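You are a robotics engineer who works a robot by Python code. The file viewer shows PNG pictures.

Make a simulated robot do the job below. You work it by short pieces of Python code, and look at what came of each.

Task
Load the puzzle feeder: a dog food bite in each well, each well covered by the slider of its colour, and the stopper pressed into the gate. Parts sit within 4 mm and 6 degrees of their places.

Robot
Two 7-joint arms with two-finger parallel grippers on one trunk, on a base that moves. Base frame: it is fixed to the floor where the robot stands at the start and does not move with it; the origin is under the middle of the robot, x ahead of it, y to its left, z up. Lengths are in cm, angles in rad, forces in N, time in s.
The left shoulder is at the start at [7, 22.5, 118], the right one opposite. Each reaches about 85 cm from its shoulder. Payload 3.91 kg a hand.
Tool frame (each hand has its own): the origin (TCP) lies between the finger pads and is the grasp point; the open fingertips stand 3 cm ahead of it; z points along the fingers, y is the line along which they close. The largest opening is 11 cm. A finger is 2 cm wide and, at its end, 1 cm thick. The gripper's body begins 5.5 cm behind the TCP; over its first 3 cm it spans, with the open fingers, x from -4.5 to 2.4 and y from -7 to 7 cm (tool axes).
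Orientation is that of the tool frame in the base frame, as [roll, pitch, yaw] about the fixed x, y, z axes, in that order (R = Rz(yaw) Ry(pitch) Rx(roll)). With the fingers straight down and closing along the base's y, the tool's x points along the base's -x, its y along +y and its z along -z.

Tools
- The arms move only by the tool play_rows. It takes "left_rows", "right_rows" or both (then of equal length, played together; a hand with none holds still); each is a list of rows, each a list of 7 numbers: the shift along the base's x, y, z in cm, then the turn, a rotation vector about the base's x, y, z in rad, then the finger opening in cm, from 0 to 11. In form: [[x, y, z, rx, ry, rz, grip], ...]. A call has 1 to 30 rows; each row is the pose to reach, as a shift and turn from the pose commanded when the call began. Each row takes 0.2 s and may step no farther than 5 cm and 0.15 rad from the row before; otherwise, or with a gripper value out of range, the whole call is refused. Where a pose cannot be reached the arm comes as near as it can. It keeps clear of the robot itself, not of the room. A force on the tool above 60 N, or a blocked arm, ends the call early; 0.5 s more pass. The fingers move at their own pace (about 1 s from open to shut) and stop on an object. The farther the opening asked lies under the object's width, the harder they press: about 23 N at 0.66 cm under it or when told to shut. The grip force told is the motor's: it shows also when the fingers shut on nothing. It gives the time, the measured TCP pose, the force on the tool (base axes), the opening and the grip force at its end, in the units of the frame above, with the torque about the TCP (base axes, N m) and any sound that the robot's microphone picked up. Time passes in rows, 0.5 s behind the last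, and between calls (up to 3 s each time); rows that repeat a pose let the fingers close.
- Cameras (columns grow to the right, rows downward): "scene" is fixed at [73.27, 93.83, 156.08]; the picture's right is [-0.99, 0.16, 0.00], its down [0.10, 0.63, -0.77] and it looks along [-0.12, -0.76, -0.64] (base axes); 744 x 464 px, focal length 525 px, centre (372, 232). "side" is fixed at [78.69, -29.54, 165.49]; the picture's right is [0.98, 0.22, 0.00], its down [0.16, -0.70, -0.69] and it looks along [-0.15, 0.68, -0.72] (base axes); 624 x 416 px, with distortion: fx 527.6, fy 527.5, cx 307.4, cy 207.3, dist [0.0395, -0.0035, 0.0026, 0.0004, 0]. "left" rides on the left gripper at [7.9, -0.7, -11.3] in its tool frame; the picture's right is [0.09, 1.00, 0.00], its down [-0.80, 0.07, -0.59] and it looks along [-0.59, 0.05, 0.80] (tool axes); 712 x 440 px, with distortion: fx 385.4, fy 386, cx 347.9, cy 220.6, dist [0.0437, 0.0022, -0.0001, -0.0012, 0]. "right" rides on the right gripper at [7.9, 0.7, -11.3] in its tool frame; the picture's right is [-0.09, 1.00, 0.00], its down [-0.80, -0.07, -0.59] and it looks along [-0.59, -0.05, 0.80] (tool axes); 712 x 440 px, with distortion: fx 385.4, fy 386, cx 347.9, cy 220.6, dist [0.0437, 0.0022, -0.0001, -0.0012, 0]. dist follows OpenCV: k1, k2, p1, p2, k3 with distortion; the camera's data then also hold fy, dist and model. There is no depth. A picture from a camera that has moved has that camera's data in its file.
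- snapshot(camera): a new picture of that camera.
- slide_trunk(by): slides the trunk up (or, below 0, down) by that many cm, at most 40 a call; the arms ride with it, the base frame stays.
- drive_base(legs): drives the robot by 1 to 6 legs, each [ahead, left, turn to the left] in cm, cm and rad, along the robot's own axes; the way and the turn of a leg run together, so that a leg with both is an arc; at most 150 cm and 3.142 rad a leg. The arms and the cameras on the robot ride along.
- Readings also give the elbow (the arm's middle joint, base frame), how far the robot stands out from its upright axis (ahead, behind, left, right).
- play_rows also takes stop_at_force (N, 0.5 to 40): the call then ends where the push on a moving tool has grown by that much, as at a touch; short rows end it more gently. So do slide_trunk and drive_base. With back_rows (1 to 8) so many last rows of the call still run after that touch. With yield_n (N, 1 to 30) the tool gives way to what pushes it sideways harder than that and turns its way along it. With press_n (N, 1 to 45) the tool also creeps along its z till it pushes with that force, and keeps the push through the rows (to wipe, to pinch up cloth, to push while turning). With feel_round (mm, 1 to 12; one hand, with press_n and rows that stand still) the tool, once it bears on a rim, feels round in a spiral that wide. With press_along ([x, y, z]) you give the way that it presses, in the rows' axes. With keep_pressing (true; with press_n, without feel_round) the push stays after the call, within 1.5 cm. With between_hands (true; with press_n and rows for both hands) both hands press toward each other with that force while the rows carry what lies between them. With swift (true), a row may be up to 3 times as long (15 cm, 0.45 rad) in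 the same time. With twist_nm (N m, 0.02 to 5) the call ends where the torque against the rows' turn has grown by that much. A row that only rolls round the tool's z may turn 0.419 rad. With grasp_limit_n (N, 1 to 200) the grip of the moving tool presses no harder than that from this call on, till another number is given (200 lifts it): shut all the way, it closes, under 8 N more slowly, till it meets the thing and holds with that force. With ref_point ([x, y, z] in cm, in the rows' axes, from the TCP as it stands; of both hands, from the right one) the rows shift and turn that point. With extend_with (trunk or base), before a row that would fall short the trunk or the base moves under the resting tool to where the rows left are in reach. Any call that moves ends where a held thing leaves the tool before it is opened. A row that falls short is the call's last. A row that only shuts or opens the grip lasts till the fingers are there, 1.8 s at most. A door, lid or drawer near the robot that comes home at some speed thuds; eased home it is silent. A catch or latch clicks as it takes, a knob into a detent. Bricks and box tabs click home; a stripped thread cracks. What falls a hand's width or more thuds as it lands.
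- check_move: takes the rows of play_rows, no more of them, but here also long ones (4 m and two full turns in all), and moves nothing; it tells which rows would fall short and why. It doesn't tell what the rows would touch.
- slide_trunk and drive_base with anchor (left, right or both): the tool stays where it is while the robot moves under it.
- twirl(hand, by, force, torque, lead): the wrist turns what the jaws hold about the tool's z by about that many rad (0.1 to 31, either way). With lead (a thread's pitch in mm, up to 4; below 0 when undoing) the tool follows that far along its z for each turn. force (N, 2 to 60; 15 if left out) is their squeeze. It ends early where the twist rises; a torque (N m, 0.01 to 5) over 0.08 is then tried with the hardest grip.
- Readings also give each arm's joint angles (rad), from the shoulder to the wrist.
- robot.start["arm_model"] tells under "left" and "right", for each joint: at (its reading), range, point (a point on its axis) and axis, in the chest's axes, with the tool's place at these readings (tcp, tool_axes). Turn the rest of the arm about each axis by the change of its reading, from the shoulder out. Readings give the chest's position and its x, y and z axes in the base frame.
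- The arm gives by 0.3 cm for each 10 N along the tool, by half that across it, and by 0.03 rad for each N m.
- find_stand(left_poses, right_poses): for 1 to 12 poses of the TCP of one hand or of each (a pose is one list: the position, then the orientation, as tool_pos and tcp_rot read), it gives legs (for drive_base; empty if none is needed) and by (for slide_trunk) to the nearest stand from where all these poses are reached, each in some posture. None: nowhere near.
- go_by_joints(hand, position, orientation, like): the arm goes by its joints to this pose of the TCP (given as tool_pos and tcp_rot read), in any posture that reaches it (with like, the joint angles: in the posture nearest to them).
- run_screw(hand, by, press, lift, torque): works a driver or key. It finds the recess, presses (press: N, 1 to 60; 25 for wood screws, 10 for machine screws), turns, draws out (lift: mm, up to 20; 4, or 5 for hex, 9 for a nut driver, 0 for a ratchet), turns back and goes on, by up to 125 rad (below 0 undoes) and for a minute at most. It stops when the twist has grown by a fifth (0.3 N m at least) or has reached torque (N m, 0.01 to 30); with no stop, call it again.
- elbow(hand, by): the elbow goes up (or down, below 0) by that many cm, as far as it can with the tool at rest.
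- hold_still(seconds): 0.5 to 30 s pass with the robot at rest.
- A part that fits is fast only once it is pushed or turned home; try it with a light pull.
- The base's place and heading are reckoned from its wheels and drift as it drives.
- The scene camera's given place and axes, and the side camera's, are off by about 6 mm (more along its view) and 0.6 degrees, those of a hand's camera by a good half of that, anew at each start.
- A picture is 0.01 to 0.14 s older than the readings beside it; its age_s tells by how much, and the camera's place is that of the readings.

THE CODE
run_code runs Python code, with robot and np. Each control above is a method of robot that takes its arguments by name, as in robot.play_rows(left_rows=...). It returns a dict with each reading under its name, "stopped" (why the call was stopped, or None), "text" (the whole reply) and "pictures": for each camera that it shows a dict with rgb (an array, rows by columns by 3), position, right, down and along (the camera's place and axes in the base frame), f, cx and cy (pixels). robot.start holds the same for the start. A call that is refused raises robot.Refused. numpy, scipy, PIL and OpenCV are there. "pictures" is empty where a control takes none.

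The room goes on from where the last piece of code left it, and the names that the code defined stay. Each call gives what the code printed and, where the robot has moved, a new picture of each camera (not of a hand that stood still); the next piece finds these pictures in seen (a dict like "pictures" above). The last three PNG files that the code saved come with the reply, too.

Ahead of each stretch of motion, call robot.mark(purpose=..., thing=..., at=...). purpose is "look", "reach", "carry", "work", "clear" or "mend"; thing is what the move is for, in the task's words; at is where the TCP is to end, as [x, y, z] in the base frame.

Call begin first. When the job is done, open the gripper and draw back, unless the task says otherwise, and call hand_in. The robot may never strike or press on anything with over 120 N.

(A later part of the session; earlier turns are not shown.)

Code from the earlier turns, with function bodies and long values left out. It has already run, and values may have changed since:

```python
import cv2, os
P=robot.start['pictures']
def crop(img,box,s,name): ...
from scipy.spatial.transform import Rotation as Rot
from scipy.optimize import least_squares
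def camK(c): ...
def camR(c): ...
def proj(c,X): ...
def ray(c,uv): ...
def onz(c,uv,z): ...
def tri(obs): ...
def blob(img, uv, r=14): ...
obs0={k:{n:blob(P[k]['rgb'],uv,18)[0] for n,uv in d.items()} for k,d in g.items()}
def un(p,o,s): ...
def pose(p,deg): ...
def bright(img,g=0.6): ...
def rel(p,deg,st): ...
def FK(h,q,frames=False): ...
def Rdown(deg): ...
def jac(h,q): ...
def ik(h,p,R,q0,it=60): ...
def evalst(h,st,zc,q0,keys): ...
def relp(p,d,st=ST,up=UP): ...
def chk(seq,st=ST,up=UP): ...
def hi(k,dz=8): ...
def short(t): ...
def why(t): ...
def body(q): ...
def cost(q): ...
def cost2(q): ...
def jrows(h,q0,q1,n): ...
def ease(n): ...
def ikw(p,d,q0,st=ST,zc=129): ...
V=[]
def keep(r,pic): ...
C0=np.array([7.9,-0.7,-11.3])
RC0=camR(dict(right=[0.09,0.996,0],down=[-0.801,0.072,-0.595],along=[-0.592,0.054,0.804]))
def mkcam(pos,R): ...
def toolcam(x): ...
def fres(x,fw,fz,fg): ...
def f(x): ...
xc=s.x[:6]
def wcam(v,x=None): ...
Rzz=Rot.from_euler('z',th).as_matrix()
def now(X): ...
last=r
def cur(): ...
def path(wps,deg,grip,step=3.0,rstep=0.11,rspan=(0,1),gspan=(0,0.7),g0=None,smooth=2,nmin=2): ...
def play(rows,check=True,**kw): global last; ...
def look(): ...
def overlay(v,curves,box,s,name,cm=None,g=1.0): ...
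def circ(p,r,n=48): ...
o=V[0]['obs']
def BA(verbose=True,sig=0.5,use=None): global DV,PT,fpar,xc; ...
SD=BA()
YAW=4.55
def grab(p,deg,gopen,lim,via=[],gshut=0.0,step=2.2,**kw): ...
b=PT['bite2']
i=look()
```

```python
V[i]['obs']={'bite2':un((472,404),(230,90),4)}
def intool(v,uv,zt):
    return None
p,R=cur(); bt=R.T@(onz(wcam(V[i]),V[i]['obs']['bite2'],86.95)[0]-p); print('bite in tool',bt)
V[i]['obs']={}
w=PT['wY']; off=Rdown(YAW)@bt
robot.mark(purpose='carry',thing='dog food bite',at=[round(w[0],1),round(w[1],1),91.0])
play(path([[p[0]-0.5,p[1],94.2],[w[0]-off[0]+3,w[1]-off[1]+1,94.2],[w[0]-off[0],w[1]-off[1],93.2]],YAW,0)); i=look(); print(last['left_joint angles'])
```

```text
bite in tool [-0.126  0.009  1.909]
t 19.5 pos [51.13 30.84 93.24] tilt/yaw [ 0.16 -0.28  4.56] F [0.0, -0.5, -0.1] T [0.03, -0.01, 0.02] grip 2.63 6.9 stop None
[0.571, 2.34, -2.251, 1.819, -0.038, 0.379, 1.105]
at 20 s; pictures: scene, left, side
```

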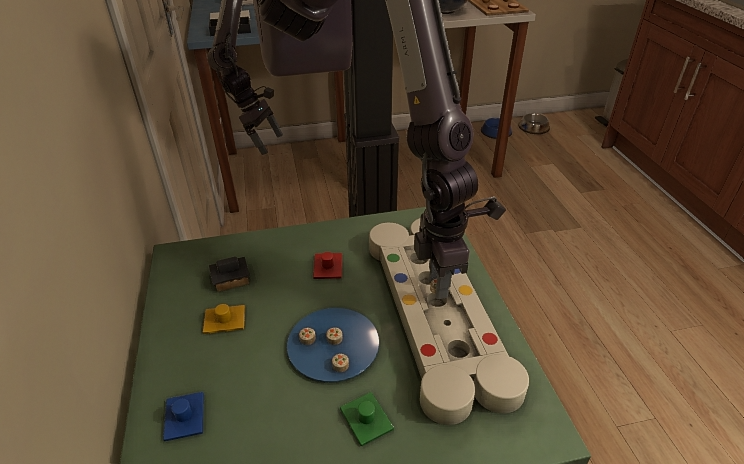

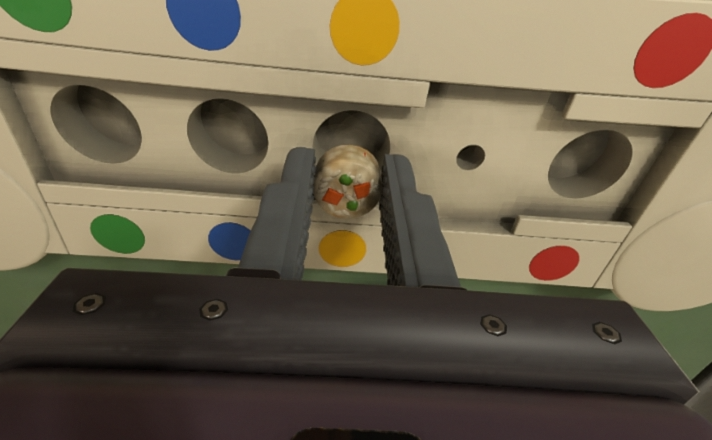

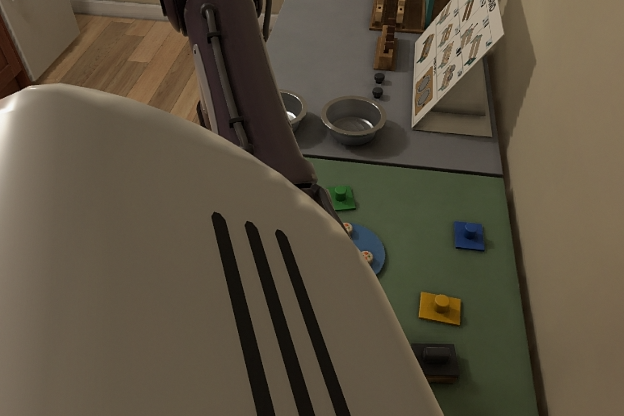

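```python
from scipy.ndimage import map_coordinates, gaussian_filter
def hullmask(cm,pts,m):
    uv=proj(cm,pts); cv2.fillConvexPoly(m,cv2.convexHull(np.round(uv).astype(np.int32)),1)
def boxpts(x,y,z): return np.array([[a,b,c] for a in x for b in y for c in z],float)
def occl(v):
    m=np.zeros((440,712),np.uint8); t=toolcam(xc); g=v['g']/2
    cv2.fillPoly(m,[np.array([(0,340),(60,265),(630,297),(711,390),(711,439),(0,439)])],1)
    for sy in (-1,1):
        hullmask(t,boxpts([-1.05,1.05],[sy*g,sy*(g+1.1)],[0,3.05]),m)
        hullmask(t,boxpts([-1.05,1.05],[sy*g,sy*(g+1.75)],[-4,1.3]),m)
        hullmask(t,boxpts([-1.05,1.2],[sy*g,sy*(g+2.2)],[-5,-3]),m)
    for h in v.get('held',[]): hullmask(t,h,m)
    for h in v.get('occ',[]): hullmask(wcam(v),h,m)
    m[:3]=1;m[:,:3]=1;m[:,-3:]=1
    return cv2.dilate(m,np.ones((5,5),np.uint8))
def seg(a,b,n): return np.array(a,float)+np.linspace(0,1,n)[:,None]*(np.array(b,float)-np.array(a,float))
FN=['x','y','z','yaw','pitch','dotw','dotr','wellr','floor','lipin','lipout','gate','endR','endG','holer','halfw']
F0=np.array([50.99,36.58,88.82,np.radians(4.55),5.645,5.25,1.3,1.78,1.08,2.55,3.55,2.92,2.9,2.9,0.6,7.0])
def fw(F,L):
    c,s=np.cos(F[3]),np.sin(F[3]); L=np.atleast_2d(np.array(L,float))
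    return np.c_[F[0]+c*L[:,0]-s*L[:,1],F[1]+s*L[:,0]+c*L[:,1],F[2]+L[:,2]]
WU={'G':-3,'B':-2,'Y':-1,'R':1}
def fcurves(F):
    _,_,_,_,p,dw,dr,wr,fl,li,lo,gt,eR,eG,hr,hw=F; C={}
    for k,u in WU.items():
        C['dotN'+k]=circ((-dw,u*p,0.02),dr,24); C['dotF'+k]=circ((dw,u*p,0.02),dr,24); C['well'+k]=circ((0,u*p,-fl),wr,32)
    C['hole']=circ((0,0,-fl),hr,16)
    for n,s in (('N',-1),('F',1)):
        C['gateY'+n]=seg((s*(li+.2),-gt,0),(s*(lo-.2),-gt,0),4); C['gateR'+n]=seg((s*(li+.2),gt,0),(s*(lo-.2),gt,0),4)
    C['lipYN']=seg((-li,-3*p-eG+.5,0),(-li,-gt-.3,0),24); C['lipRN']=seg((-li,gt+.3,0),(-li,p+eR-.4,0),10)
    C['gateN']=seg((-lo,-gt+.3,0),(-lo,gt-.3,0),12); C['gateF']=seg((lo,-gt+.3,0),(lo,gt-.3,0),12)
    C['edgeF']=seg((hw,-3*p-1,0),(hw,p+1,0),30)
    return {k:fw(F,c) for k,c in C.items()}
def edges(v,cm,curves,rad=4,thr=2.5,mask=None):
    if 'sm' not in v: v['sm']=gaussian_filter(v['pic']['rgb'].astype(float),(0.7,0.7,0))
    m=occl(v) if mask is None else mask; out={}
    ts=np.arange(-rad,rad+.01,0.25)
    for k,c3 in curves.items():
        uv=proj(cm,c3); tg=np.gradient(uv,axis=0); nr=np.c_[tg[:,1],-tg[:,0]]; nr/=np.linalg.norm(nr,axis=1)[:,None]+1e-9
        I=[];Q=[];N=[]
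        for j in range(len(uv)):
            u,w=uv[j]
            if not(0<=u<711 and 0<=w<439) or m[int(round(w)),int(round(u))]: continue
            pr=0
            for o_ in (-1,0,1):
                q=uv[j]+ts[:,None]*nr[j]+o_*np.array([-nr[j,1],nr[j,0]])
                pr=pr+np.array([map_coordinates(v['sm'][:,:,ch],[q[:,1],q[:,0]],order=1,mode='nearest') for ch in range(3)]).T/3
            gr=np.linalg.norm(pr[4:]-pr[:-4],axis=1); tt=ts[2:-2]; a=int(np.argmax(gr))
            if gr[a]<thr or a==0 or a==len(gr)-1: continue
            lo_,hi_=max(0,a-4),min(len(gr),a+5); wt=np.maximum(gr[lo_:hi_]-0.7*gr[a],0)
            I.append(j);Q.append(uv[j]+nr[j]*(wt@tt[lo_:hi_]/wt.sum()));N.append(nr[j])
        if I: out[k]=(np.array(I),np.array(Q),np.array(N))
    return out
def eres(cm,curves,E):
    if not E: return np.zeros(0)
    X=np.concatenate([curves[k][e[0]] for k,e in E.items()]);Q=np.concatenate([e[1] for e in E.values()]);N=np.concatenate([e[2] for e in E.values()])
    return ((proj(cm,X)-Q)*N).sum(1)
def vcam(v,x=None,d=None):
    d=v.get('d',np.zeros(6)) if d is None else d
    return wcam(dict(p=v['p']+d[:3],R=Rot.from_rotvec(d[3:]).as_matrix()@v['R']),x)
F=F0.copy()
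V[3]['held']=[np.r_[circ((bt[0],bt[1],1.8),1.45),circ((bt[0],bt[1],3.8),1.45)]]
V[0]['feeder']=True;V[3]['feeder']=True
def fitall(rads=(6,3,2.5)):
    global F,xc,fpar
    vs=[v for v in V if v.get('feeder')]
    for rad in rads:
        C=fcurves(F); Es=[edges(v,vcam(v),{k:c for k,c in C.items() if k not in v.get('skip',[])},rad) for v in vs]
        nF=len(F)
        def f(x):
            Fx=x[9:9+nF]; C=fcurves(Fx)
            out=[fres(x,1+x[6],3+x[7],x[8]),x[:3]/0.35,x[3:6]/0.005,x[6:9]/0.05,(Fx-F0)/np.r_[1,1,1,.05,.04,np.full(nF-5,.3)]]
            for i,v in enumerate(vs):
                d=x[9+nF+6*i:15+nF+6*i]; out+=[eres(vcam(v,x,d),C,Es[i])/0.7,d[:3]/0.05,d[3:]/0.002]
            return np.concatenate(out)
        s=least_squares(f,np.r_[xc,fpar,F,np.concatenate([v.get('d',np.zeros(6)) for v in vs])],loss='soft_l1',x_scale='jac',max_nfev=15)
        xc=s.x[:6].copy();fpar=s.x[6:9];F=s.x[9:9+nF].copy()
        for i,v in enumerate(vs): v['d']=s.x[9+nF+6*i:15+nF+6*i]
    sd_=np.sqrt(np.diag(np.linalg.inv(s.jac.T@s.jac)))
    print('rms',np.sqrt(np.mean(s.fun**2)).round(2),'xc',xc[:3],np.degrees(xc[3:]),'sd',sd_[:3],np.degrees(sd_[3:6]),fpar)
    print({n:round(float(a),3) for n,a in zip(FN,F)},'yaw',np.degrees(F[3]).round(2),'sd',sd_[9:12])
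    for v in vs: print(' d',v['d'][:3],np.degrees(v['d'][3:]).round(2),' camdiff',v['pic']['position']-(v['p']+v['R']@C0))
fitall()
overlay(V[3],fcurves(F).values(),(0,0,712,300),2,'a.png',vcam(V[3]))
overlay(V[0],fcurves(F).values(),(0,0,712,300),2,'b.png',vcam(V[0]))
```

```text
rms 0.36 xc [-0.146  0.128  0.478] [0.227 0.193 0.526] sd [0.056 0.043 0.097] [0.109 0.107 0.173] [-0.008 -0.006  0.052]
{'x': 50.964, 'y': 36.63, 'z': 88.667, 'yaw': 0.076, 'pitch': 5.653, 'dotw': 5.242, 'dotr': 1.255, 'wellr': 1.804, 'floor': 1.084, 'lipin': 2.565, 'lipout': 3.622, 'gate': 2.891, 'endR': 2.9, 'endG': 2.9, 'holer': 0.65, 'halfw': 6.807} yaw 4.36 sd [0.144 0.059 0.163]
 d [-0.102  0.022 -0.047] [ 0.04 -0.   -0.02]  camdiff [ 0.061  0.071 -0.1  ]
 d [ 0.103 -0.022  0.048] [-0.12  0.02  0.02]  camdiff [0.153 0.06  0.031]
at 20 s; pictures: a.png, b.png
```

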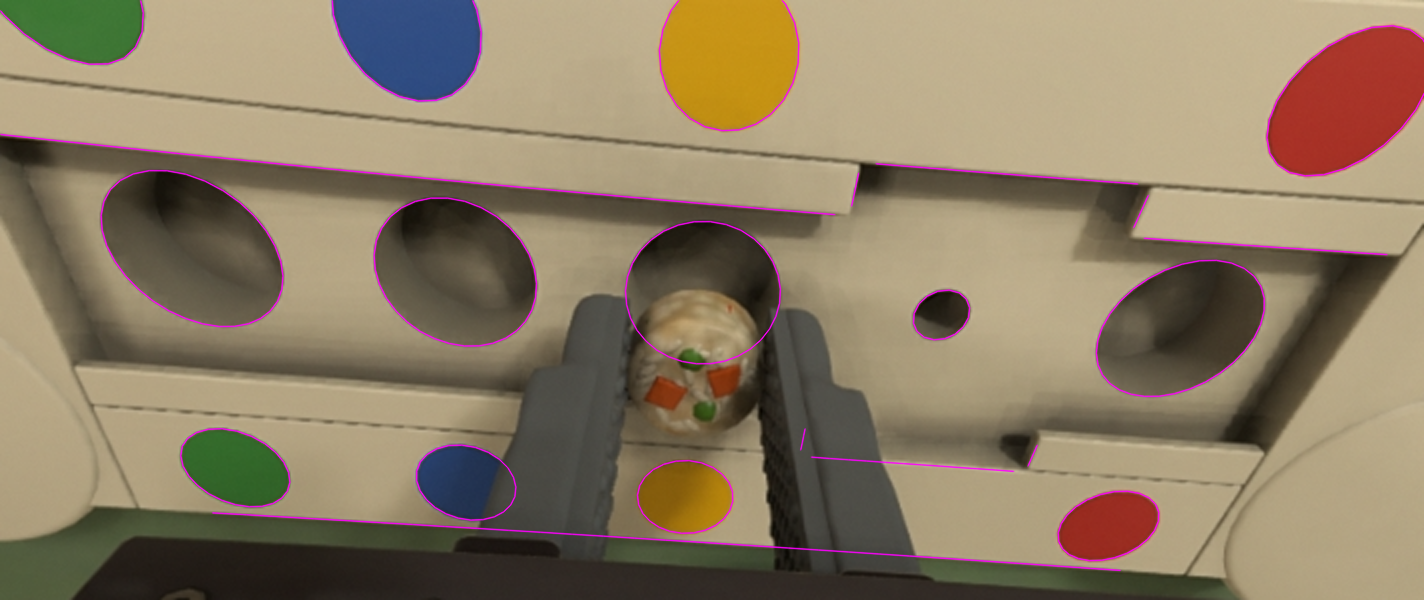

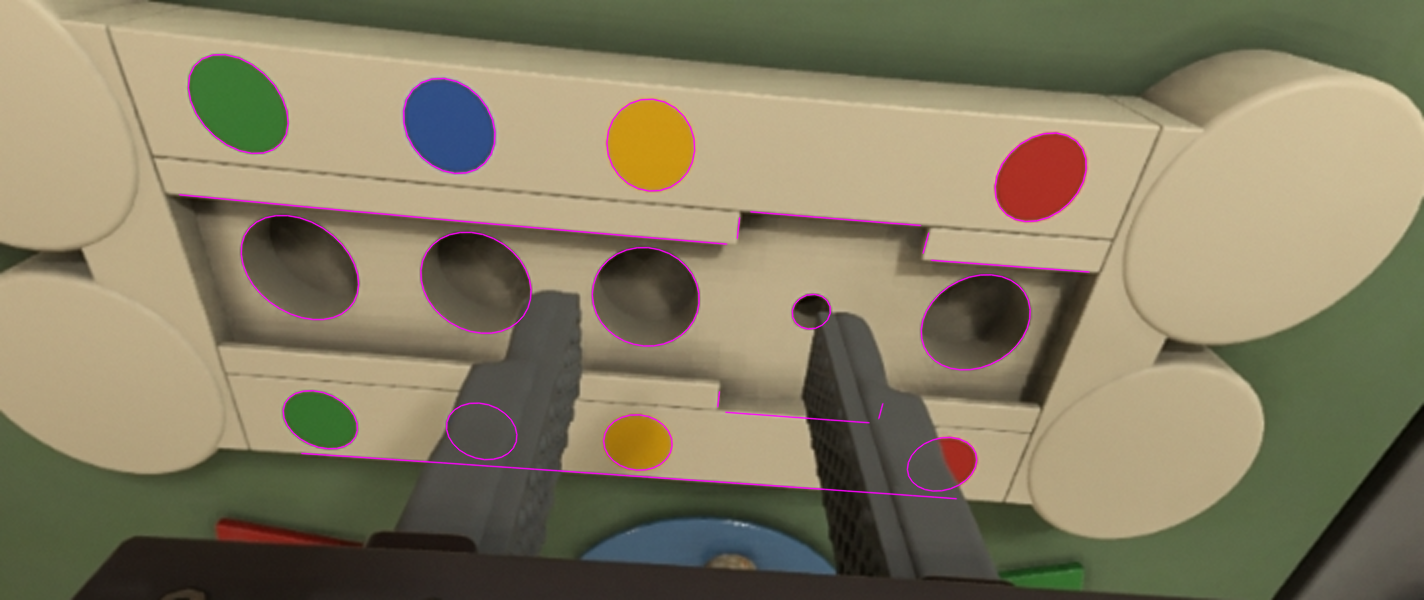

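```python
def well(k): return fw(F,(0,WU[k]*F[4],-F[8]))[0]
def eff(v): 
    d=v.get('d',np.zeros(6)); return v['p']+d[:3],Rot.from_rotvec(d[3:]).as_matrix()@v['R']
YAW=float(np.degrees(F[3]))
def drop(k,v,bt):
    pe,Re=eff(v); w=well(k); tgt=w-Rdown(YAW)@np.array([bt[0],bt[1],0])+[0,0,3.25]
    tgt=tgt-pe+v['p']
    rows=path([tgt],YAW,0,step=1.0,nmin=3); rows.append(rows[-1][:6]+[0]); rows.append(rows[-1][:6]+[4.0])
    robot.mark(purpose='carry',thing='dog food bite',at=[round(float(a),1) for a in tgt])
    play(rows); return look()
i=drop('Y',V[3],bt)
```

```text
t 21.0 pos [51.34 30.93 90.89] tilt/yaw [0.03 0.06 4.56] F [0.9, 1.7, 4.4] T [-0.1, 0.02, 0.0] grip 3.98 0.1 stop None
at 21 s; pictures: scene, left, side
```

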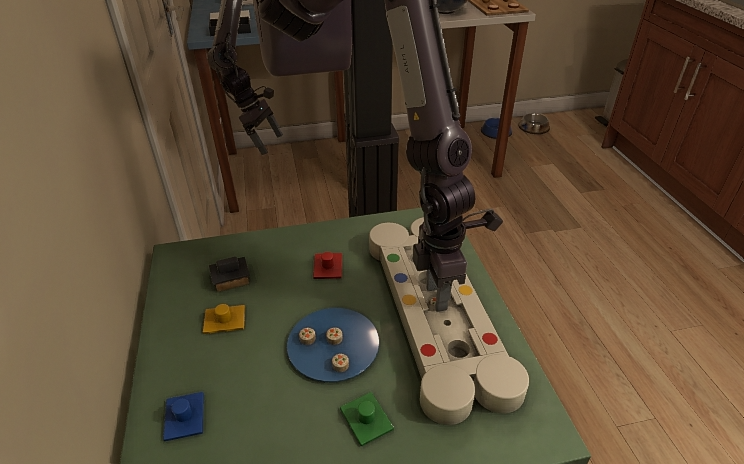

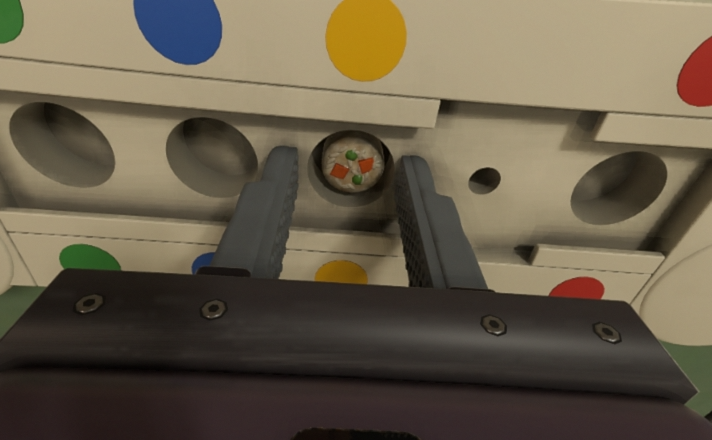

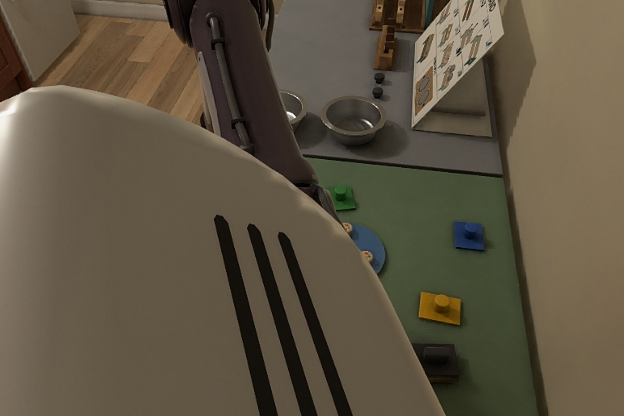

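```python
V[4]['feeder']=True; V[4]['touch']=True
def campose(v):
    Rt=camR(v['pic']).T@RC0; return v['pic']['position']-Rt@C0,Rt
for v in V:
    pc,Rc=campose(v); print(pc-v['p'],np.degrees(Rot.from_matrix(Rc@v['R'].T).as_rotvec()).round(2))
def fitall(rads=(6,3,2.5),quiet=False):
    global F,xc,fpar
    vs=[v for v in V if v.get('feeder')]
    for rad in rads:
        C=fcurves(F); Es=[edges(v,vcam(v),{k:c for k,c in C.items() if k not in v.get('skip',[])},rad) for v in vs]
        nF=len(F)
        def f(x):
            Fx=x[9:9+nF]; C=fcurves(Fx)
            out=[fres(x,1+x[6],3+x[7],x[8]),x[:3]/0.35,x[3:6]/0.005,x[6:9]/[0.05,0.1,0.05],(Fx-F0)/np.r_[1,1,1,.05,.06,np.full(nF-5,.3)]]
            for i,v in enumerate(vs):
                d=x[9+nF+6*i:15+nF+6*i]; out+=[eres(vcam(v,x,d),C,Es[i])/0.7,d[:3]/0.06,d[3:]/0.002]
                if v.get('touch'): out.append([(v['p'][2]+d[2]-3-x[7]-(Fx[2]-Fx[8]))/0.04])
            return np.concatenate(out)
        s=least_squares(f,np.r_[xc,fpar,F,np.concatenate([v.get('d',np.zeros(6)) for v in vs])],loss='soft_l1',x_scale='jac',max_nfev=15)
        xc=s.x[:6].copy();fpar=s.x[6:9];F=s.x[9:9+nF].copy()
        for i,v in enumerate(vs): v['d']=s.x[9+nF+6*i:15+nF+6*i]
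    sd_=np.sqrt(np.diag(np.linalg.inv(s.jac.T@s.jac)))
    print('rms',np.sqrt(np.mean(s.fun**2)).round(2),'xc',xc[:3],np.degrees(xc[3:]),'sd',sd_[:3],np.degrees(sd_[3:6]),fpar)
    print({n:round(float(a),3) for n,a in zip(FN,F)},'yaw',np.degrees(F[3]).round(2),'sd',sd_[9:12])
    if not quiet:
      for v in vs:
        pc,Rc=campose(v); print(' d',v['d'][:3],np.degrees(v['d'][3:]).round(2),' camdiff',pc-v['p'],np.degrees(Rot.from_matrix(Rc@v['R'].T).as_rotvec()).round(2))
V[4]['touch']=False; fitall()
V[4]['touch']=True; fitall()
```

```text
[ 0.061  0.08  -0.099] [ 0.05 -0.   -0.01]
[-0.104  0.05  -0.023] [ 0.01  0.06 -0.23]
[0.094 0.04  0.006] [ 0.   -0.1  -0.15]
[0.161 0.025 0.033] [-0.07 -0.02 -0.14]
[0.078 0.019 0.052] [-0.03 -0.15 -0.05]
rms 0.34 xc [-0.134  0.134  0.465] [0.248 0.14  0.528] sd [0.054 0.037 0.131] [0.082 0.091 0.174] [-0.008 -0.025  0.052]
{'x': 50.982, 'y': 36.67, 'z': 88.616, 'yaw': 0.076, 'pitch': 5.668, 'dotw': 5.256, 'dotr': 1.259, 'wellr': 1.81, 'floor': 1.085, 'lipin': 2.573, 'lipout': 3.636, 'gate': 2.9, 'endR': 2.9, 'endG': 2.9, 'holer': 0.654, 'halfw': 6.827} yaw 4.36 sd [0.096 0.068 0.185]
 d [-0.119  0.045 -0.058] [ 0.06  0.02 -0.01]  camdiff [ 0.061  0.08  -0.099] [ 0.05 -0.   -0.01]
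 d [ 0.103 -0.002  0.018] [-0.1   0.05  0.03]  camdiff [0.161 0.025 0.033] [-0.07 -0.02 -0.14]
 d [ 0.002 -0.042  0.028] [-0.03 -0.06 -0.01]  camdiff [0.078 0.019 0.052] [-0.03 -0.15 -0.05]
rms 0.36 xc [-0.081  0.129  0.373] [0.247 0.135 0.521] sd [0.055 0.037 0.128] [0.082 0.091 0.174] [-0.004 -0.018  0.077]
{'x': 50.772, 'y': 36.531, 'z': 89.011, 'yaw': 0.076, 'pitch': 5.554, 'dotw': 5.151, 'dotr': 1.234, 'wellr': 1.774, 'floor': 1.062, 'lipin': 2.521, 'lipout': 3.562, 'gate': 2.842, 'endR': 2.9, 'endG': 2.9, 'holer': 0.641, 'halfw': 6.692} yaw 4.37 sd [0.066 0.055 0.126]
 d [-0.056  0.023 -0.215] [ 0.06  0.01 -0.01]  camdiff [ 0.061  0.08  -0.099] [ 0.05 -0.   -0.01]
 d [0.095 0.008 0.012] [-0.1   0.05  0.03]  camdiff [0.161 0.025 0.033] [-0.07 -0.02 -0.14]
 d [-0.009 -0.033  0.068] [-0.03 -0.06 -0.01]  camdiff [0.078 0.019 0.052] [-0.03 -0.15 -0.05]
at 21 s; pictures: none, as the robot has not moved
```

```python
V[4]['touch']=False; F0[4]=5.62; fitall(quiet=True)
ZREL=91.1   # TCP height with the fingertips just clear of the channel floor
def nextbite(name):
    b=PT[name]; p,R=cur()
    robot.mark(purpose='reach',thing='dog food bite',at=[round(b[0],1),round(b[1],1),89.05])
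    d=np.array([b[0]-p[0],b[1]-p[1]]); d/=np.linalg.norm(d)
    grab([b[0],b[1],89.0],YAW,4.0,8,via=[[p[0],p[1],94.3],[b[0],b[1],93.6]],step=2.6); return look()
def biteoff(i,name='a.png'):
    v=V[i]; im=v['pic']['rgb'].astype(float); sub=im[150:230,300:400]
    m=((sub[:,:,0]>110)&(sub[:,:,0]>1.9*sub[:,:,1])&(sub[:,:,0]>3*sub[:,:,2])).astype(np.uint8)
    n,l,st,cen=cv2.connectedComponentsWithStats(m); o=np.argsort(-st[1:,4])[:2]+1
    uv=cen[o].mean(0)+[300,150]; zt=v['p'][2]-86.95
    t=toolcam(xc); X=onz(t,uv,zt)[0]; print('carrots',st[o,4],uv,'in tool',X); return X
biteoff(2)
i=nextbite('bite1'); bt=biteoff(i)
```

```text
rms 0.34 xc [-0.134  0.134  0.465] [0.248 0.14  0.528] sd [0.054 0.037 0.131] [0.082 0.091 0.173] [-0.008 -0.024  0.052]
{'x': 50.967, 'y': 36.657, 'z': 88.647, 'yaw': 0.076, 'pitch': 5.656, 'dotw': 5.245, 'dotr': 1.257, 'wellr': 1.807, 'floor': 1.082, 'lipin': 2.567, 'lipout': 3.628, 'gate': 2.894, 'endR': 2.9, 'endG': 2.9, 'holer': 0.652, 'halfw': 6.814} yaw 4.36 sd [0.101 0.073 0.194]
carrots [174 163] [347.211 192.895] in tool [-0.246  0.008  1.91 ]
t 25.8 pos [70.4  35.26 89.  ] tilt/yaw [-0.2  -0.06  4.22] F [0.2, 0.6, 0.3] T [0.0, -0.02, -0.02] grip 2.6 6.5 stop None
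carrots [144  99] [348.381 185.033] in tool [0.028 0.031 2.05 ]
at 26 s; pictures: scene, left, side
```

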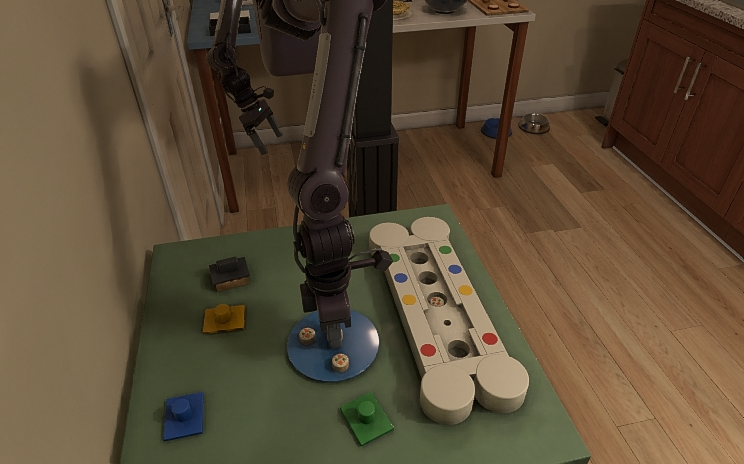

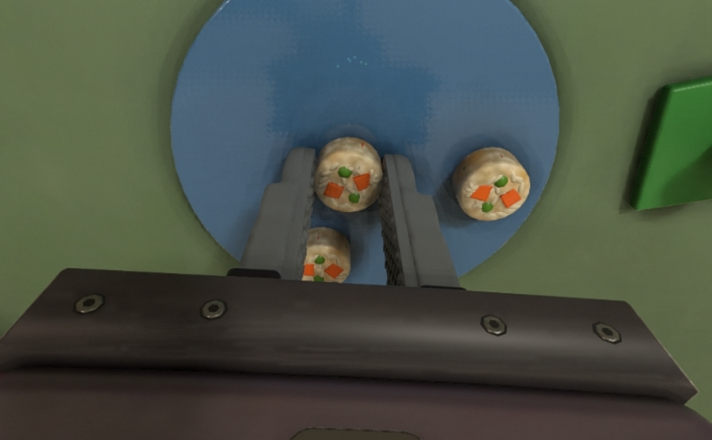

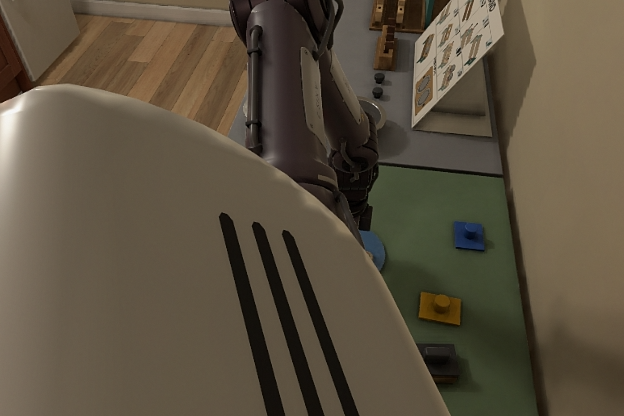

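```python
def carrydrop(k,bt):
    p,R=cur(); w=well(k)-[0.08,0,0]; t=w-Rdown(YAW)@np.array([bt[0]+0.1,bt[1],0]); t[2]=ZREL
    robot.mark(purpose='carry',thing='dog food bite',at=[round(float(a),1) for a in t])
    rows=path([[p[0],p[1],94.3],[t[0],t[1],94.3],[t[0],t[1],92.0]],YAW,0,step=2.8)
    e=np.array(rows[-1]); rows+= [list(e+[0,0,(ZREL-92)*s,0,0,0,0]) for s in (0.6,1,1)]
    rows.append(rows[-1][:6]+[4.0])
    play(rows); return look()
i=carrydrop('G',bt); V[i]['feeder']=True; print(last['left_joint angles'])
```

```text
t 29.4 pos [52.27 20.11 91.12] tilt/yaw [-0.09  0.05  4.56] F [-0.4, 2.2, -0.2] T [0.07, -0.01, -0.01] grip 3.96 0.0 stop None
[0.354, 2.215, -2.381, 2.101, 0.311, 0.096, 1.129]
at 29 s; pictures: scene, left, side
```

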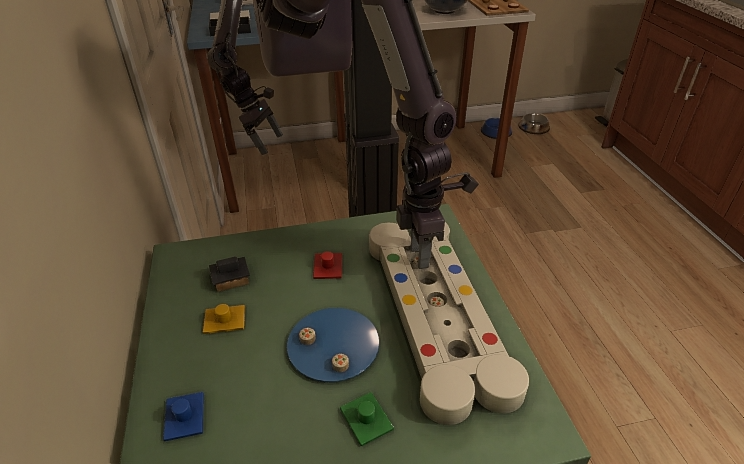

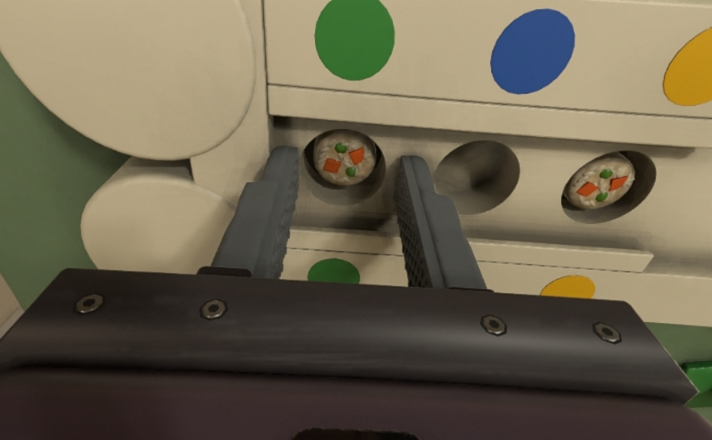

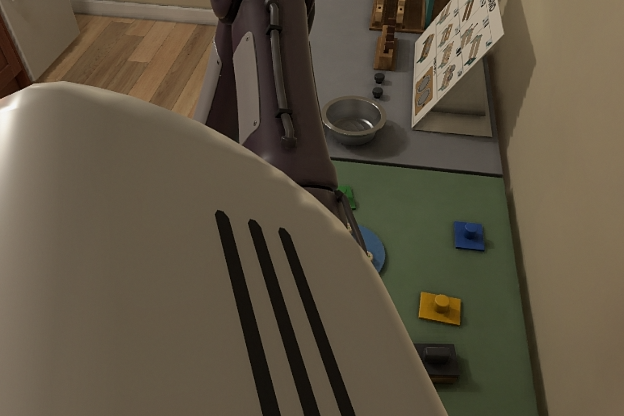

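```python
def relfit(v,rads=(10,5,2.5),skip=()):
    """pose correction of this view against the fixed feeder model"""
    d=np.zeros(6); C={k:c for k,c in fcurves(F).items() if k not in skip}
    for rad in rads:
        E=edges(v,vcam(v,d=d),C,rad)
        s=least_squares(lambda d:np.r_[eres(vcam(v,d=d),C,E)/0.7,d[:3]/0.3,d[3:]/0.003],d,loss='soft_l1'); d=s.x
    v['d']=d; pc,Rc=campose(v)
    print('relfit d',d[:3],np.degrees(d[3:]).round(2),'rms',np.sqrt(np.mean(s.fun**2)).round(2),len(s.fun),'camdiff',pc-v['p'],np.degrees(Rot.from_matrix(Rc@v['R'].T).as_rotvec()).round(2)); return d
relfit(V[i]); print(well('G'))
overlay(V[i],fcurves(F).values(),(0,0,712,300),2,'a.png',vcam(V[i]))
```

```text
relfit d [-0.131 -0.158 -0.072] [ 0.08 -0.06  0.03] rms 0.4 204 camdiff [-0.124  0.009 -0.125] [-0.12  0.02 -0.04]
[52.257 19.737 87.565]
at 29 s; pictures: a.png
```

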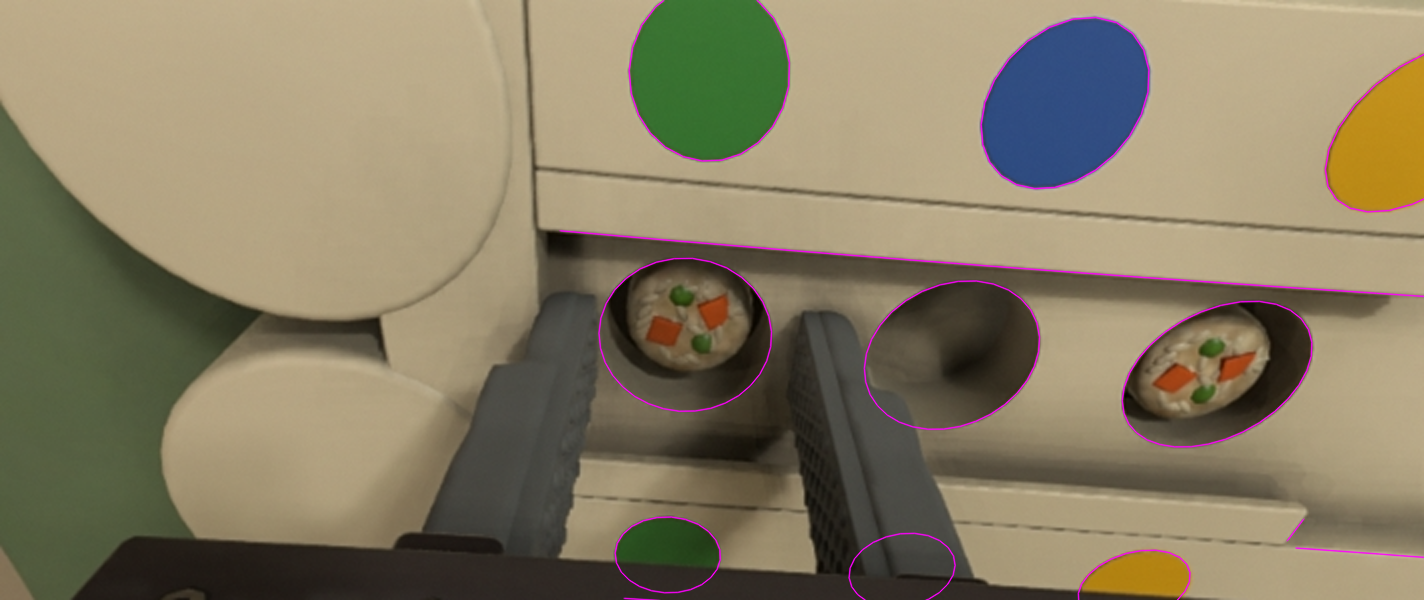

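```python
print(onz(wcam(V[5]),[(495,194),(320,269)],86.95),PT['bite3'],PT['bite0'])
def nextbite(name):
    b=PT[name]; p,R=cur()
    robot.mark(purpose='reach',thing='dog food bite',at=[round(b[0],1),round(b[1],1),89.0])
    grab([b[0],b[1],89.0],YAW,3.7,8,via=[[p[0],p[1],94.3],[b[0],b[1],93.6]],step=2.8,gspan=(0,0.03)); return look()
i=nextbite('bite0'); bt=biteoff(i)
```

```text
[[69.875 41.017 86.95 ]
 [74.981 34.691 86.95 ]] [69.775 41.022 87.039] [74.847 34.781 86.95 ]
t 34.2 pos [74.73 34.64 88.95] tilt/yaw [0.43 0.07 4.16] F [-0.3, -0.6, 0.2] T [0.0, 0.0, -0.03] grip 2.59 6.5 stop None
carrots [205 158] [348.272 186.034] in tool [0.013 0.029 2.   ]
at 34 s; pictures: scene, left, side
```

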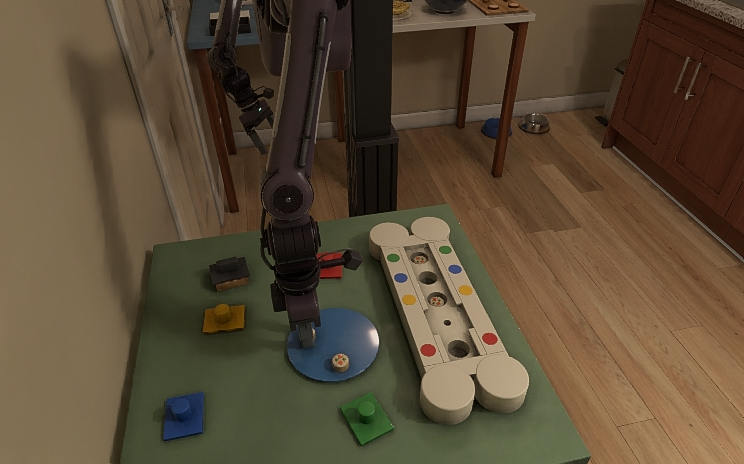

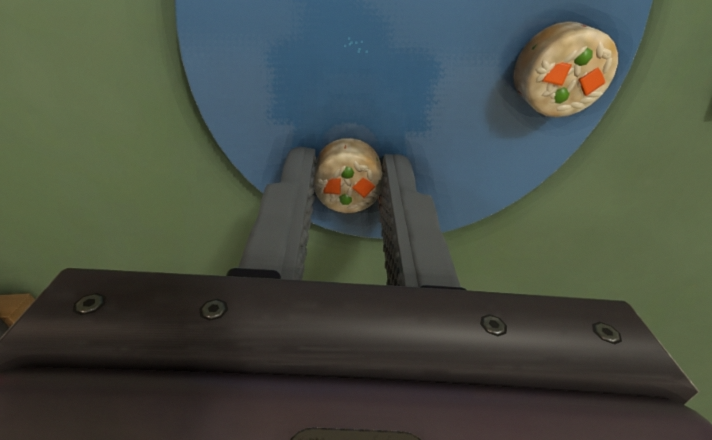

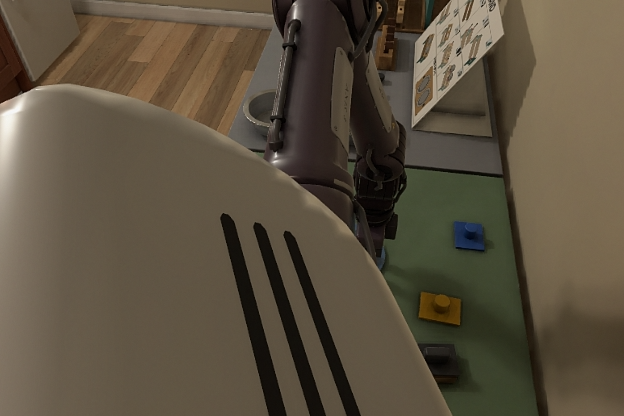

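```python
def carrydrop(k,bt):
    p,R=cur(); w=well(k)-[0.03,0,0]; t=w-Rdown(YAW)@np.array([bt[0]+0.1,bt[1],0]); t[2]=ZREL
    robot.mark(purpose='carry',thing='dog food bite',at=[round(float(a),1) for a in t])
    rows=path([[p[0],p[1],94.3],[t[0],t[1],94.3],[t[0],t[1],92.0]],YAW,0,step=2.8)
    e=np.array(rows[-1]); rows+= [list(e+[0,0,(ZREL-92)*s,0,0,0,0]) for s in (0.6,1,1)]
    rows.append(rows[-1][:6]+[3.4])
    play(rows); return look()
i=carrydrop('B',bt); V[i]['feeder']=True; relfit(V[i])
```

```text
t 38.0 pos [51.91 25.24 91.2 ] tilt/yaw [-0.14 -0.29  4.1 ] F [0.4, -0.6, -1.0] T [0.03, -0.01, -0.01] grip 3.41 0.0 stop None
relfit d [-0.019 -0.115 -0.109] [-0.01  0.06  0.07] rms 0.52 248 camdiff [ 0.013 -0.011 -0.063] [-0.13  0.06  0.12]
at 38 s; pictures: scene, left, side
```

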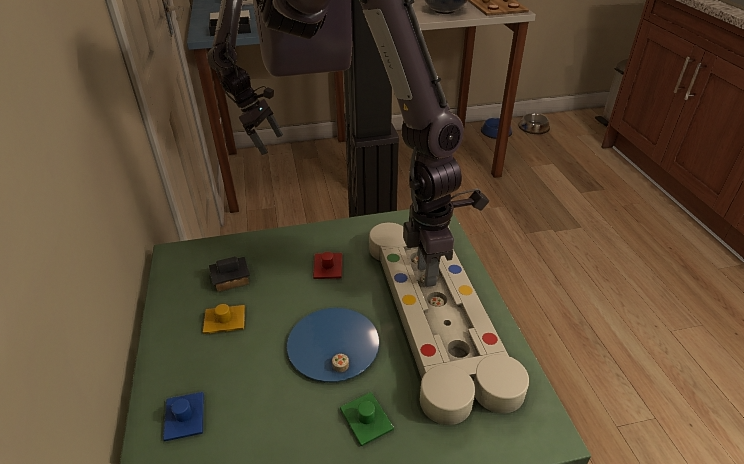

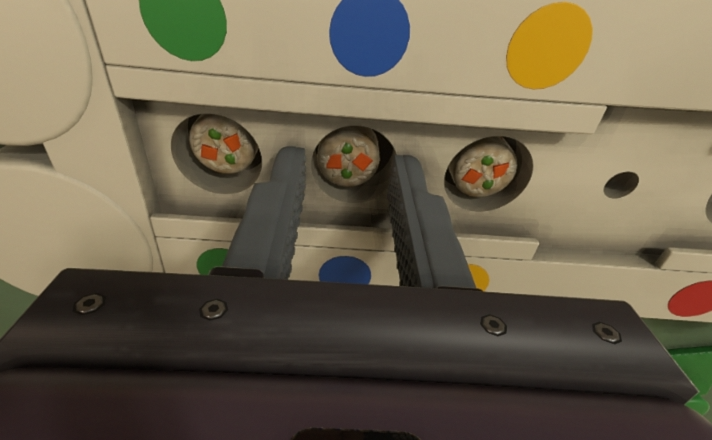

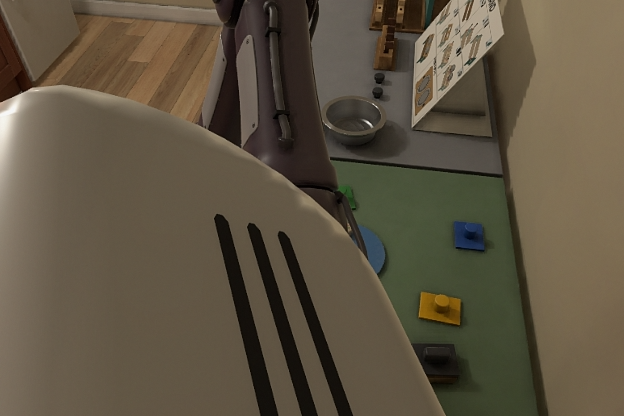

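```python
PT['bite3']=np.array([69.87,41.02,87.0])
i=nextbite('bite3'); bt=biteoff(i)
```

```text
t 43.0 pos [69.93 40.88 88.92] tilt/yaw [-0.16  0.17  4.73] F [0.1, -0.2, -2.0] T [0.0, 0.02, -0.03] grip 2.59 6.2 stop None
carrots [225 190] [348.221 183.211] in tool [0.156 0.015 1.97 ]
at 43 s; pictures: scene, left, side
```

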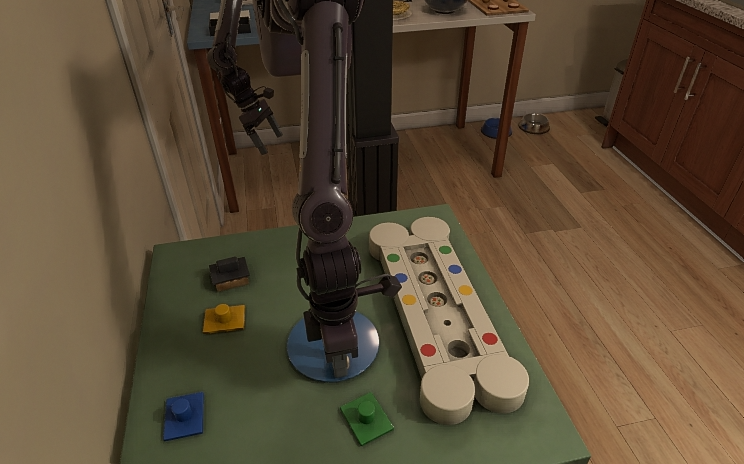

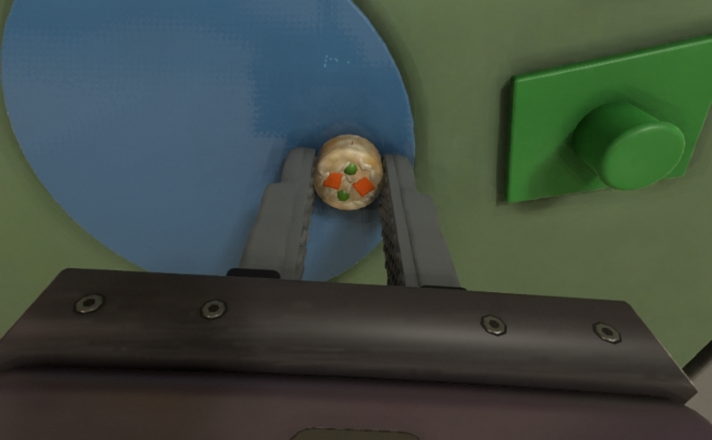

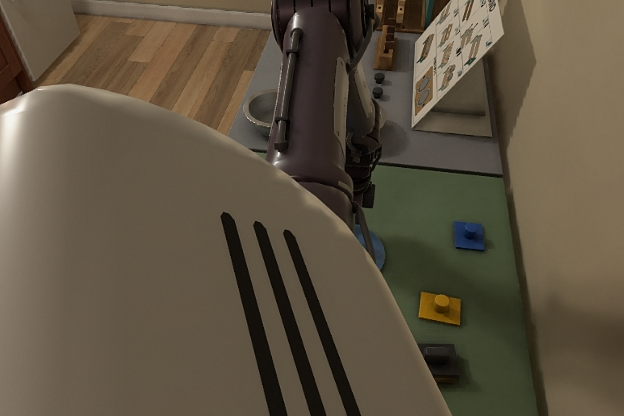

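```python
iG2=i
i=carrydrop('R',bt); V[i]['feeder']=True; relfit(V[i]); print(last['left_joint angles']); fitall()
```

```text
t 46.5 pos [50.8  42.29 91.14] tilt/yaw [-0.15  0.17  4.22] F [-0.3, -3.9, 0.3] T [-0.03, 0.0, 0.03] grip 3.36 0.0 stop None
relfit d [-0.125  0.094 -0.033] [ 0.14 -0.01  0.  ] rms 0.52 170 camdiff [ 0.033 -0.122 -0.078] [ 0.02 -0.13 -0.09]
[0.548, 2.005, -2.351, 1.325, 0.215, 0.611, 1.382]
rms 0.39 xc [-0.131  0.124  0.472] [0.216 0.125 0.516] sd [0.052 0.031 0.13 ] [0.06  0.067 0.155] [-0.008 -0.022  0.051]
{'x': 50.943, 'y': 36.609, 'z': 88.832, 'yaw': 0.076, 'pitch': 5.598, 'dotw': 5.193, 'dotr': 1.246, 'wellr': 1.788, 'floor': 1.064, 'lipin': 2.539, 'lipout': 3.584, 'gate': 2.866, 'endR': 2.899, 'endG': 2.898, 'holer': 0.648, 'halfw': 6.753} yaw 4.36 sd [0.071 0.039 0.142]
 d [-0.029  0.049 -0.114] [ 0.05 -0.   -0.03]  camdiff [ 0.061  0.08  -0.099] [ 0.05 -0.   -0.01]
 d [0.155 0.024 0.053] [-0.13  0.05  0.01]  camdiff [0.161 0.025 0.033] [-0.07 -0.02 -0.14]
 d [ 0.053 -0.016  0.092] [-0.06 -0.06 -0.03]  camdiff [0.078 0.019 0.052] [-0.03 -0.15 -0.05]
 d [-0.09  -0.021 -0.014] [ 0.04 -0.05  0.02]  camdiff [-0.124  0.009 -0.125] [-0.12  0.02 -0.04]
 d [ 0.026 -0.032 -0.051] [-0.05  0.06  0.05]  camdiff [ 0.013 -0.011 -0.063] [-0.13  0.06  0.12]
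 d [-0.063  0.003  0.016] [ 0.06  0.01 -0.02]  camdiff [ 0.033 -0.122 -0.078] [ 0.02 -0.13 -0.09]
at 47 s; pictures: scene, left, side
```

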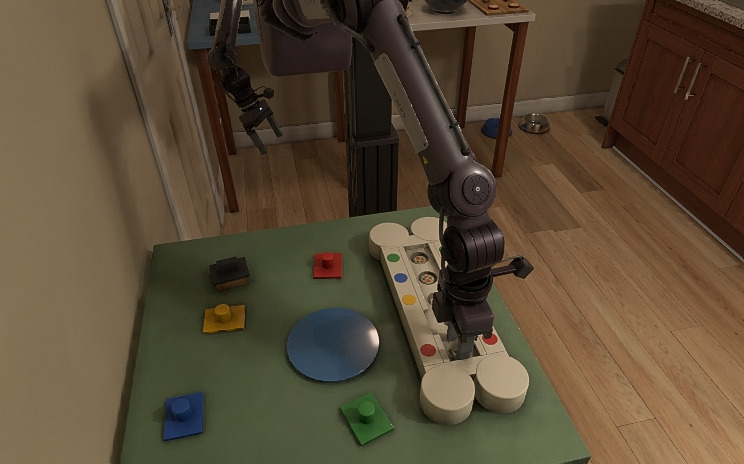

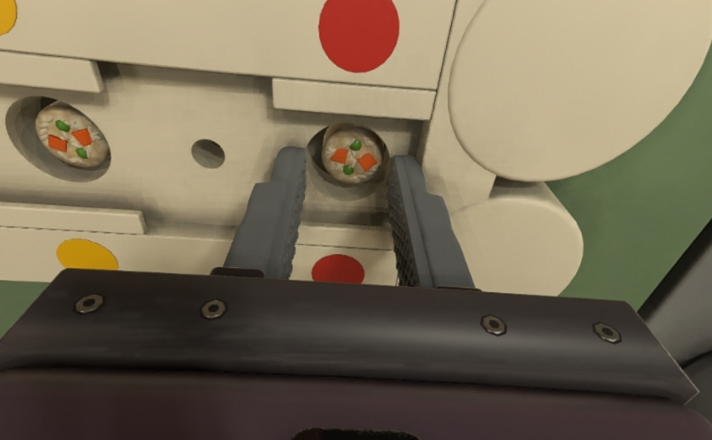

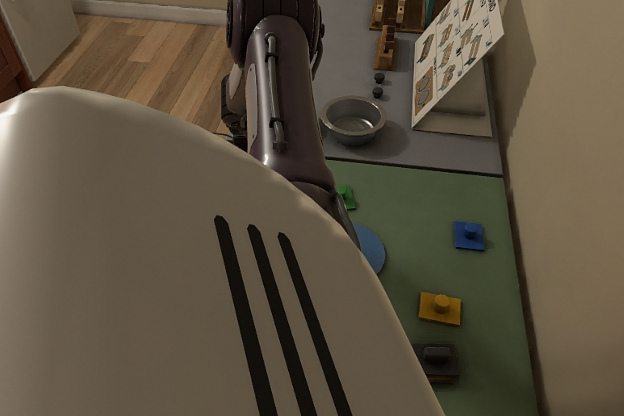

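```python
def usecam(v):
    if 'p_read' not in v:
        v['p_read'],v['R_read']=v['p'],v['R']; v['p'],v['R']=campose(v); v['d']=np.zeros(6)
for v in V: usecam(v)
def look():
    s=robot.snapshot(camera='left'); i=keep(last,s['pictures']['left']); usecam(V[i]); return i
def cur(): 
    pic=last['pictures'].get('left') if last.get('pictures') else None
    return campose(dict(pic=pic)) if pic is not None else (np.array(last['left_tool_pos']),Rot.from_euler('xyz',last['left_tcp_rot']).as_matrix())
print(list(last['pictures'].keys()))
fitall()
SH=np.array([3.45,2.75,0.5,1.1,2.4])   # half length, half width, thickness, knob r, knob height
def scurves(pos,R,sh,campos,n=14):
    """pos = centre of the plate's top face; R columns = long axis, short axis, up"""
    a,b,t,r,h=sh; cl=R.T@(campos-pos); C={}
    for nm,ax,sg in (('L+',0,1),('L-',0,-1),('S+',1,1),('S-',1,-1)):
        e=(a,b)[ax]; o=(b,a)[ax]-0.25; z=-t if sg*cl[ax]>e else 0
        C[nm]=seg((sg*e,-o,z),(sg*e,o,z),n) if ax==0 else seg((-o,sg*e,z),(o,sg*e,z),n)
    an=np.arctan2(cl[1],cl[0]); tt=np.linspace(-1.3,1.3,12)
    C['kbase']=np.c_[r*np.cos(an+tt),r*np.sin(an+tt),0*tt]
    C['ktop']=np.c_[(r-.04)*np.cos(an+np.pi+tt),(r-.04)*np.sin(an+np.pi+tt),0*tt+h-.04]
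    return {k:pos+c@R.T for k,c in C.items()}
def Rz(a): return Rot.from_euler('z',a).as_matrix()
def sedges(v,cm,pos,R,sh,rad,base=None):
    C=scurves(pos,R,sh,cm['position']); m0=occl(v) if base is None else base; m=m0.copy()
    k=np.zeros_like(m); hullmask(cm,pos+np.r_[circ((0,0,0),sh[3]+.1),circ((0,0,sh[4]),sh[3]+.1)]@R.T,k)
    m|=cv2.dilate(k,np.ones((5,5),np.uint8))
    E=edges(v,cm,{k:c for k,c in C.items() if k[0]!='k'},rad,mask=m)
    E.update(edges(v,cm,{k:c for k,c in C.items() if k[0]=='k'},rad,mask=m0)); return E
def fitslider(vs,x0,free_shape=False,zsig=0.3,rads=(9,4,2.5)):
    global SH
    x=np.r_[x0,SH]; xp=x.copy()
    for rad in rads:
        Es=[sedges(v,vcam(v),x[:3],Rz(x[3]),x[4:],rad) for v in vs]
        def f(x): return np.concatenate([eres(vcam(v),scurves(x[:3],Rz(x[3]),x[4:],vcam(v)['position']),E)/0.7 for v,E in zip(vs,Es)]+[(x-xp)/np.r_[1,1,zsig,0.1,([0.15,0.15,0.05,0.1,0.2] if free_shape else [1e-3]*5)]])
        s=least_squares(f,x,loss='soft_l1',x_scale='jac'); x=s.x
    print('slider',x[:3],np.degrees(x[3]).round(2),x[4:],'rms',np.sqrt(np.mean(s.fun**2)).round(2),len(s.fun),'sd',np.sqrt(np.diag(np.linalg.inv(s.jac.T@s.jac))))
    if free_shape: SH=x[4:].copy()
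    return x[:4]
SG=fitslider([V[1],V[iG2]],np.array([66.83,50.72,85.2,np.radians(111.3)]),True)
overlay(V[iG2],scurves(SG[:3],Rz(SG[3]),SH,vcam(V[iG2])['position']).values(),(480,20,712,220),5,'a.png',vcam(V[iG2]),0.7)
overlay(V[1],scurves(SG[:3],Rz(SG[3]),SH,vcam(V[1])['position']).values(),(490,80,700,230),5,'b.png',vcam(V[1]),0.7)
```

```text
[]
rms 0.39 xc [-0.139  0.13   0.472] [0.176 0.161 0.624] sd [0.052 0.029 0.13 ] [0.061 0.068 0.138] [-0.007 -0.022  0.051]
{'x': 50.965, 'y': 36.588, 'z': 88.832, 'yaw': 0.073, 'pitch': 5.581, 'dotw': 5.177, 'dotr': 1.242, 'wellr': 1.782, 'floor': 1.061, 'lipin': 2.531, 'lipout': 3.573, 'gate': 2.857, 'endR': 2.9, 'endG': 2.898, 'holer': 0.646, 'halfw': 6.731} yaw 4.2 sd [0.068 0.053 0.148]
 d [-0.046 -0.024 -0.081] [-0.03 -0.02 -0.07]  camdiff [0. 0. 0.] [0. 0. 0.]
 d [ 0.021  0.001 -0.023] [-0.09  0.04  0.11]  camdiff [0. 0. 0.] [0. 0. 0.]
 d [ 0.    -0.034  0.004] [-0.06  0.03 -0.03]  camdiff [0. 0. 0.] [0. 0. 0.]
 d [0.029 0.004 0.075] [ 0.12 -0.11  0.01]  camdiff [0. 0. 0.] [0. 0. 0.]
 d [ 0.023 -0.003 -0.024] [ 0.05 -0.01 -0.12]  camdiff [0. 0. 0.] [0. 0. 0.]
 d [-0.037  0.091  0.057] [0.02 0.07 0.02]  camdiff [0. 0. 0.] [0. 0. 0.]
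slider [66.631 50.497 85.622] 110.42 [3.309 2.561 0.407 1.22  2.282] rms 0.87 145 sd [0.029 0.061 0.095 0.002 0.03  0.03  0.077 0.015 0.053]
at 47 s; pictures: a.png, b.png
```

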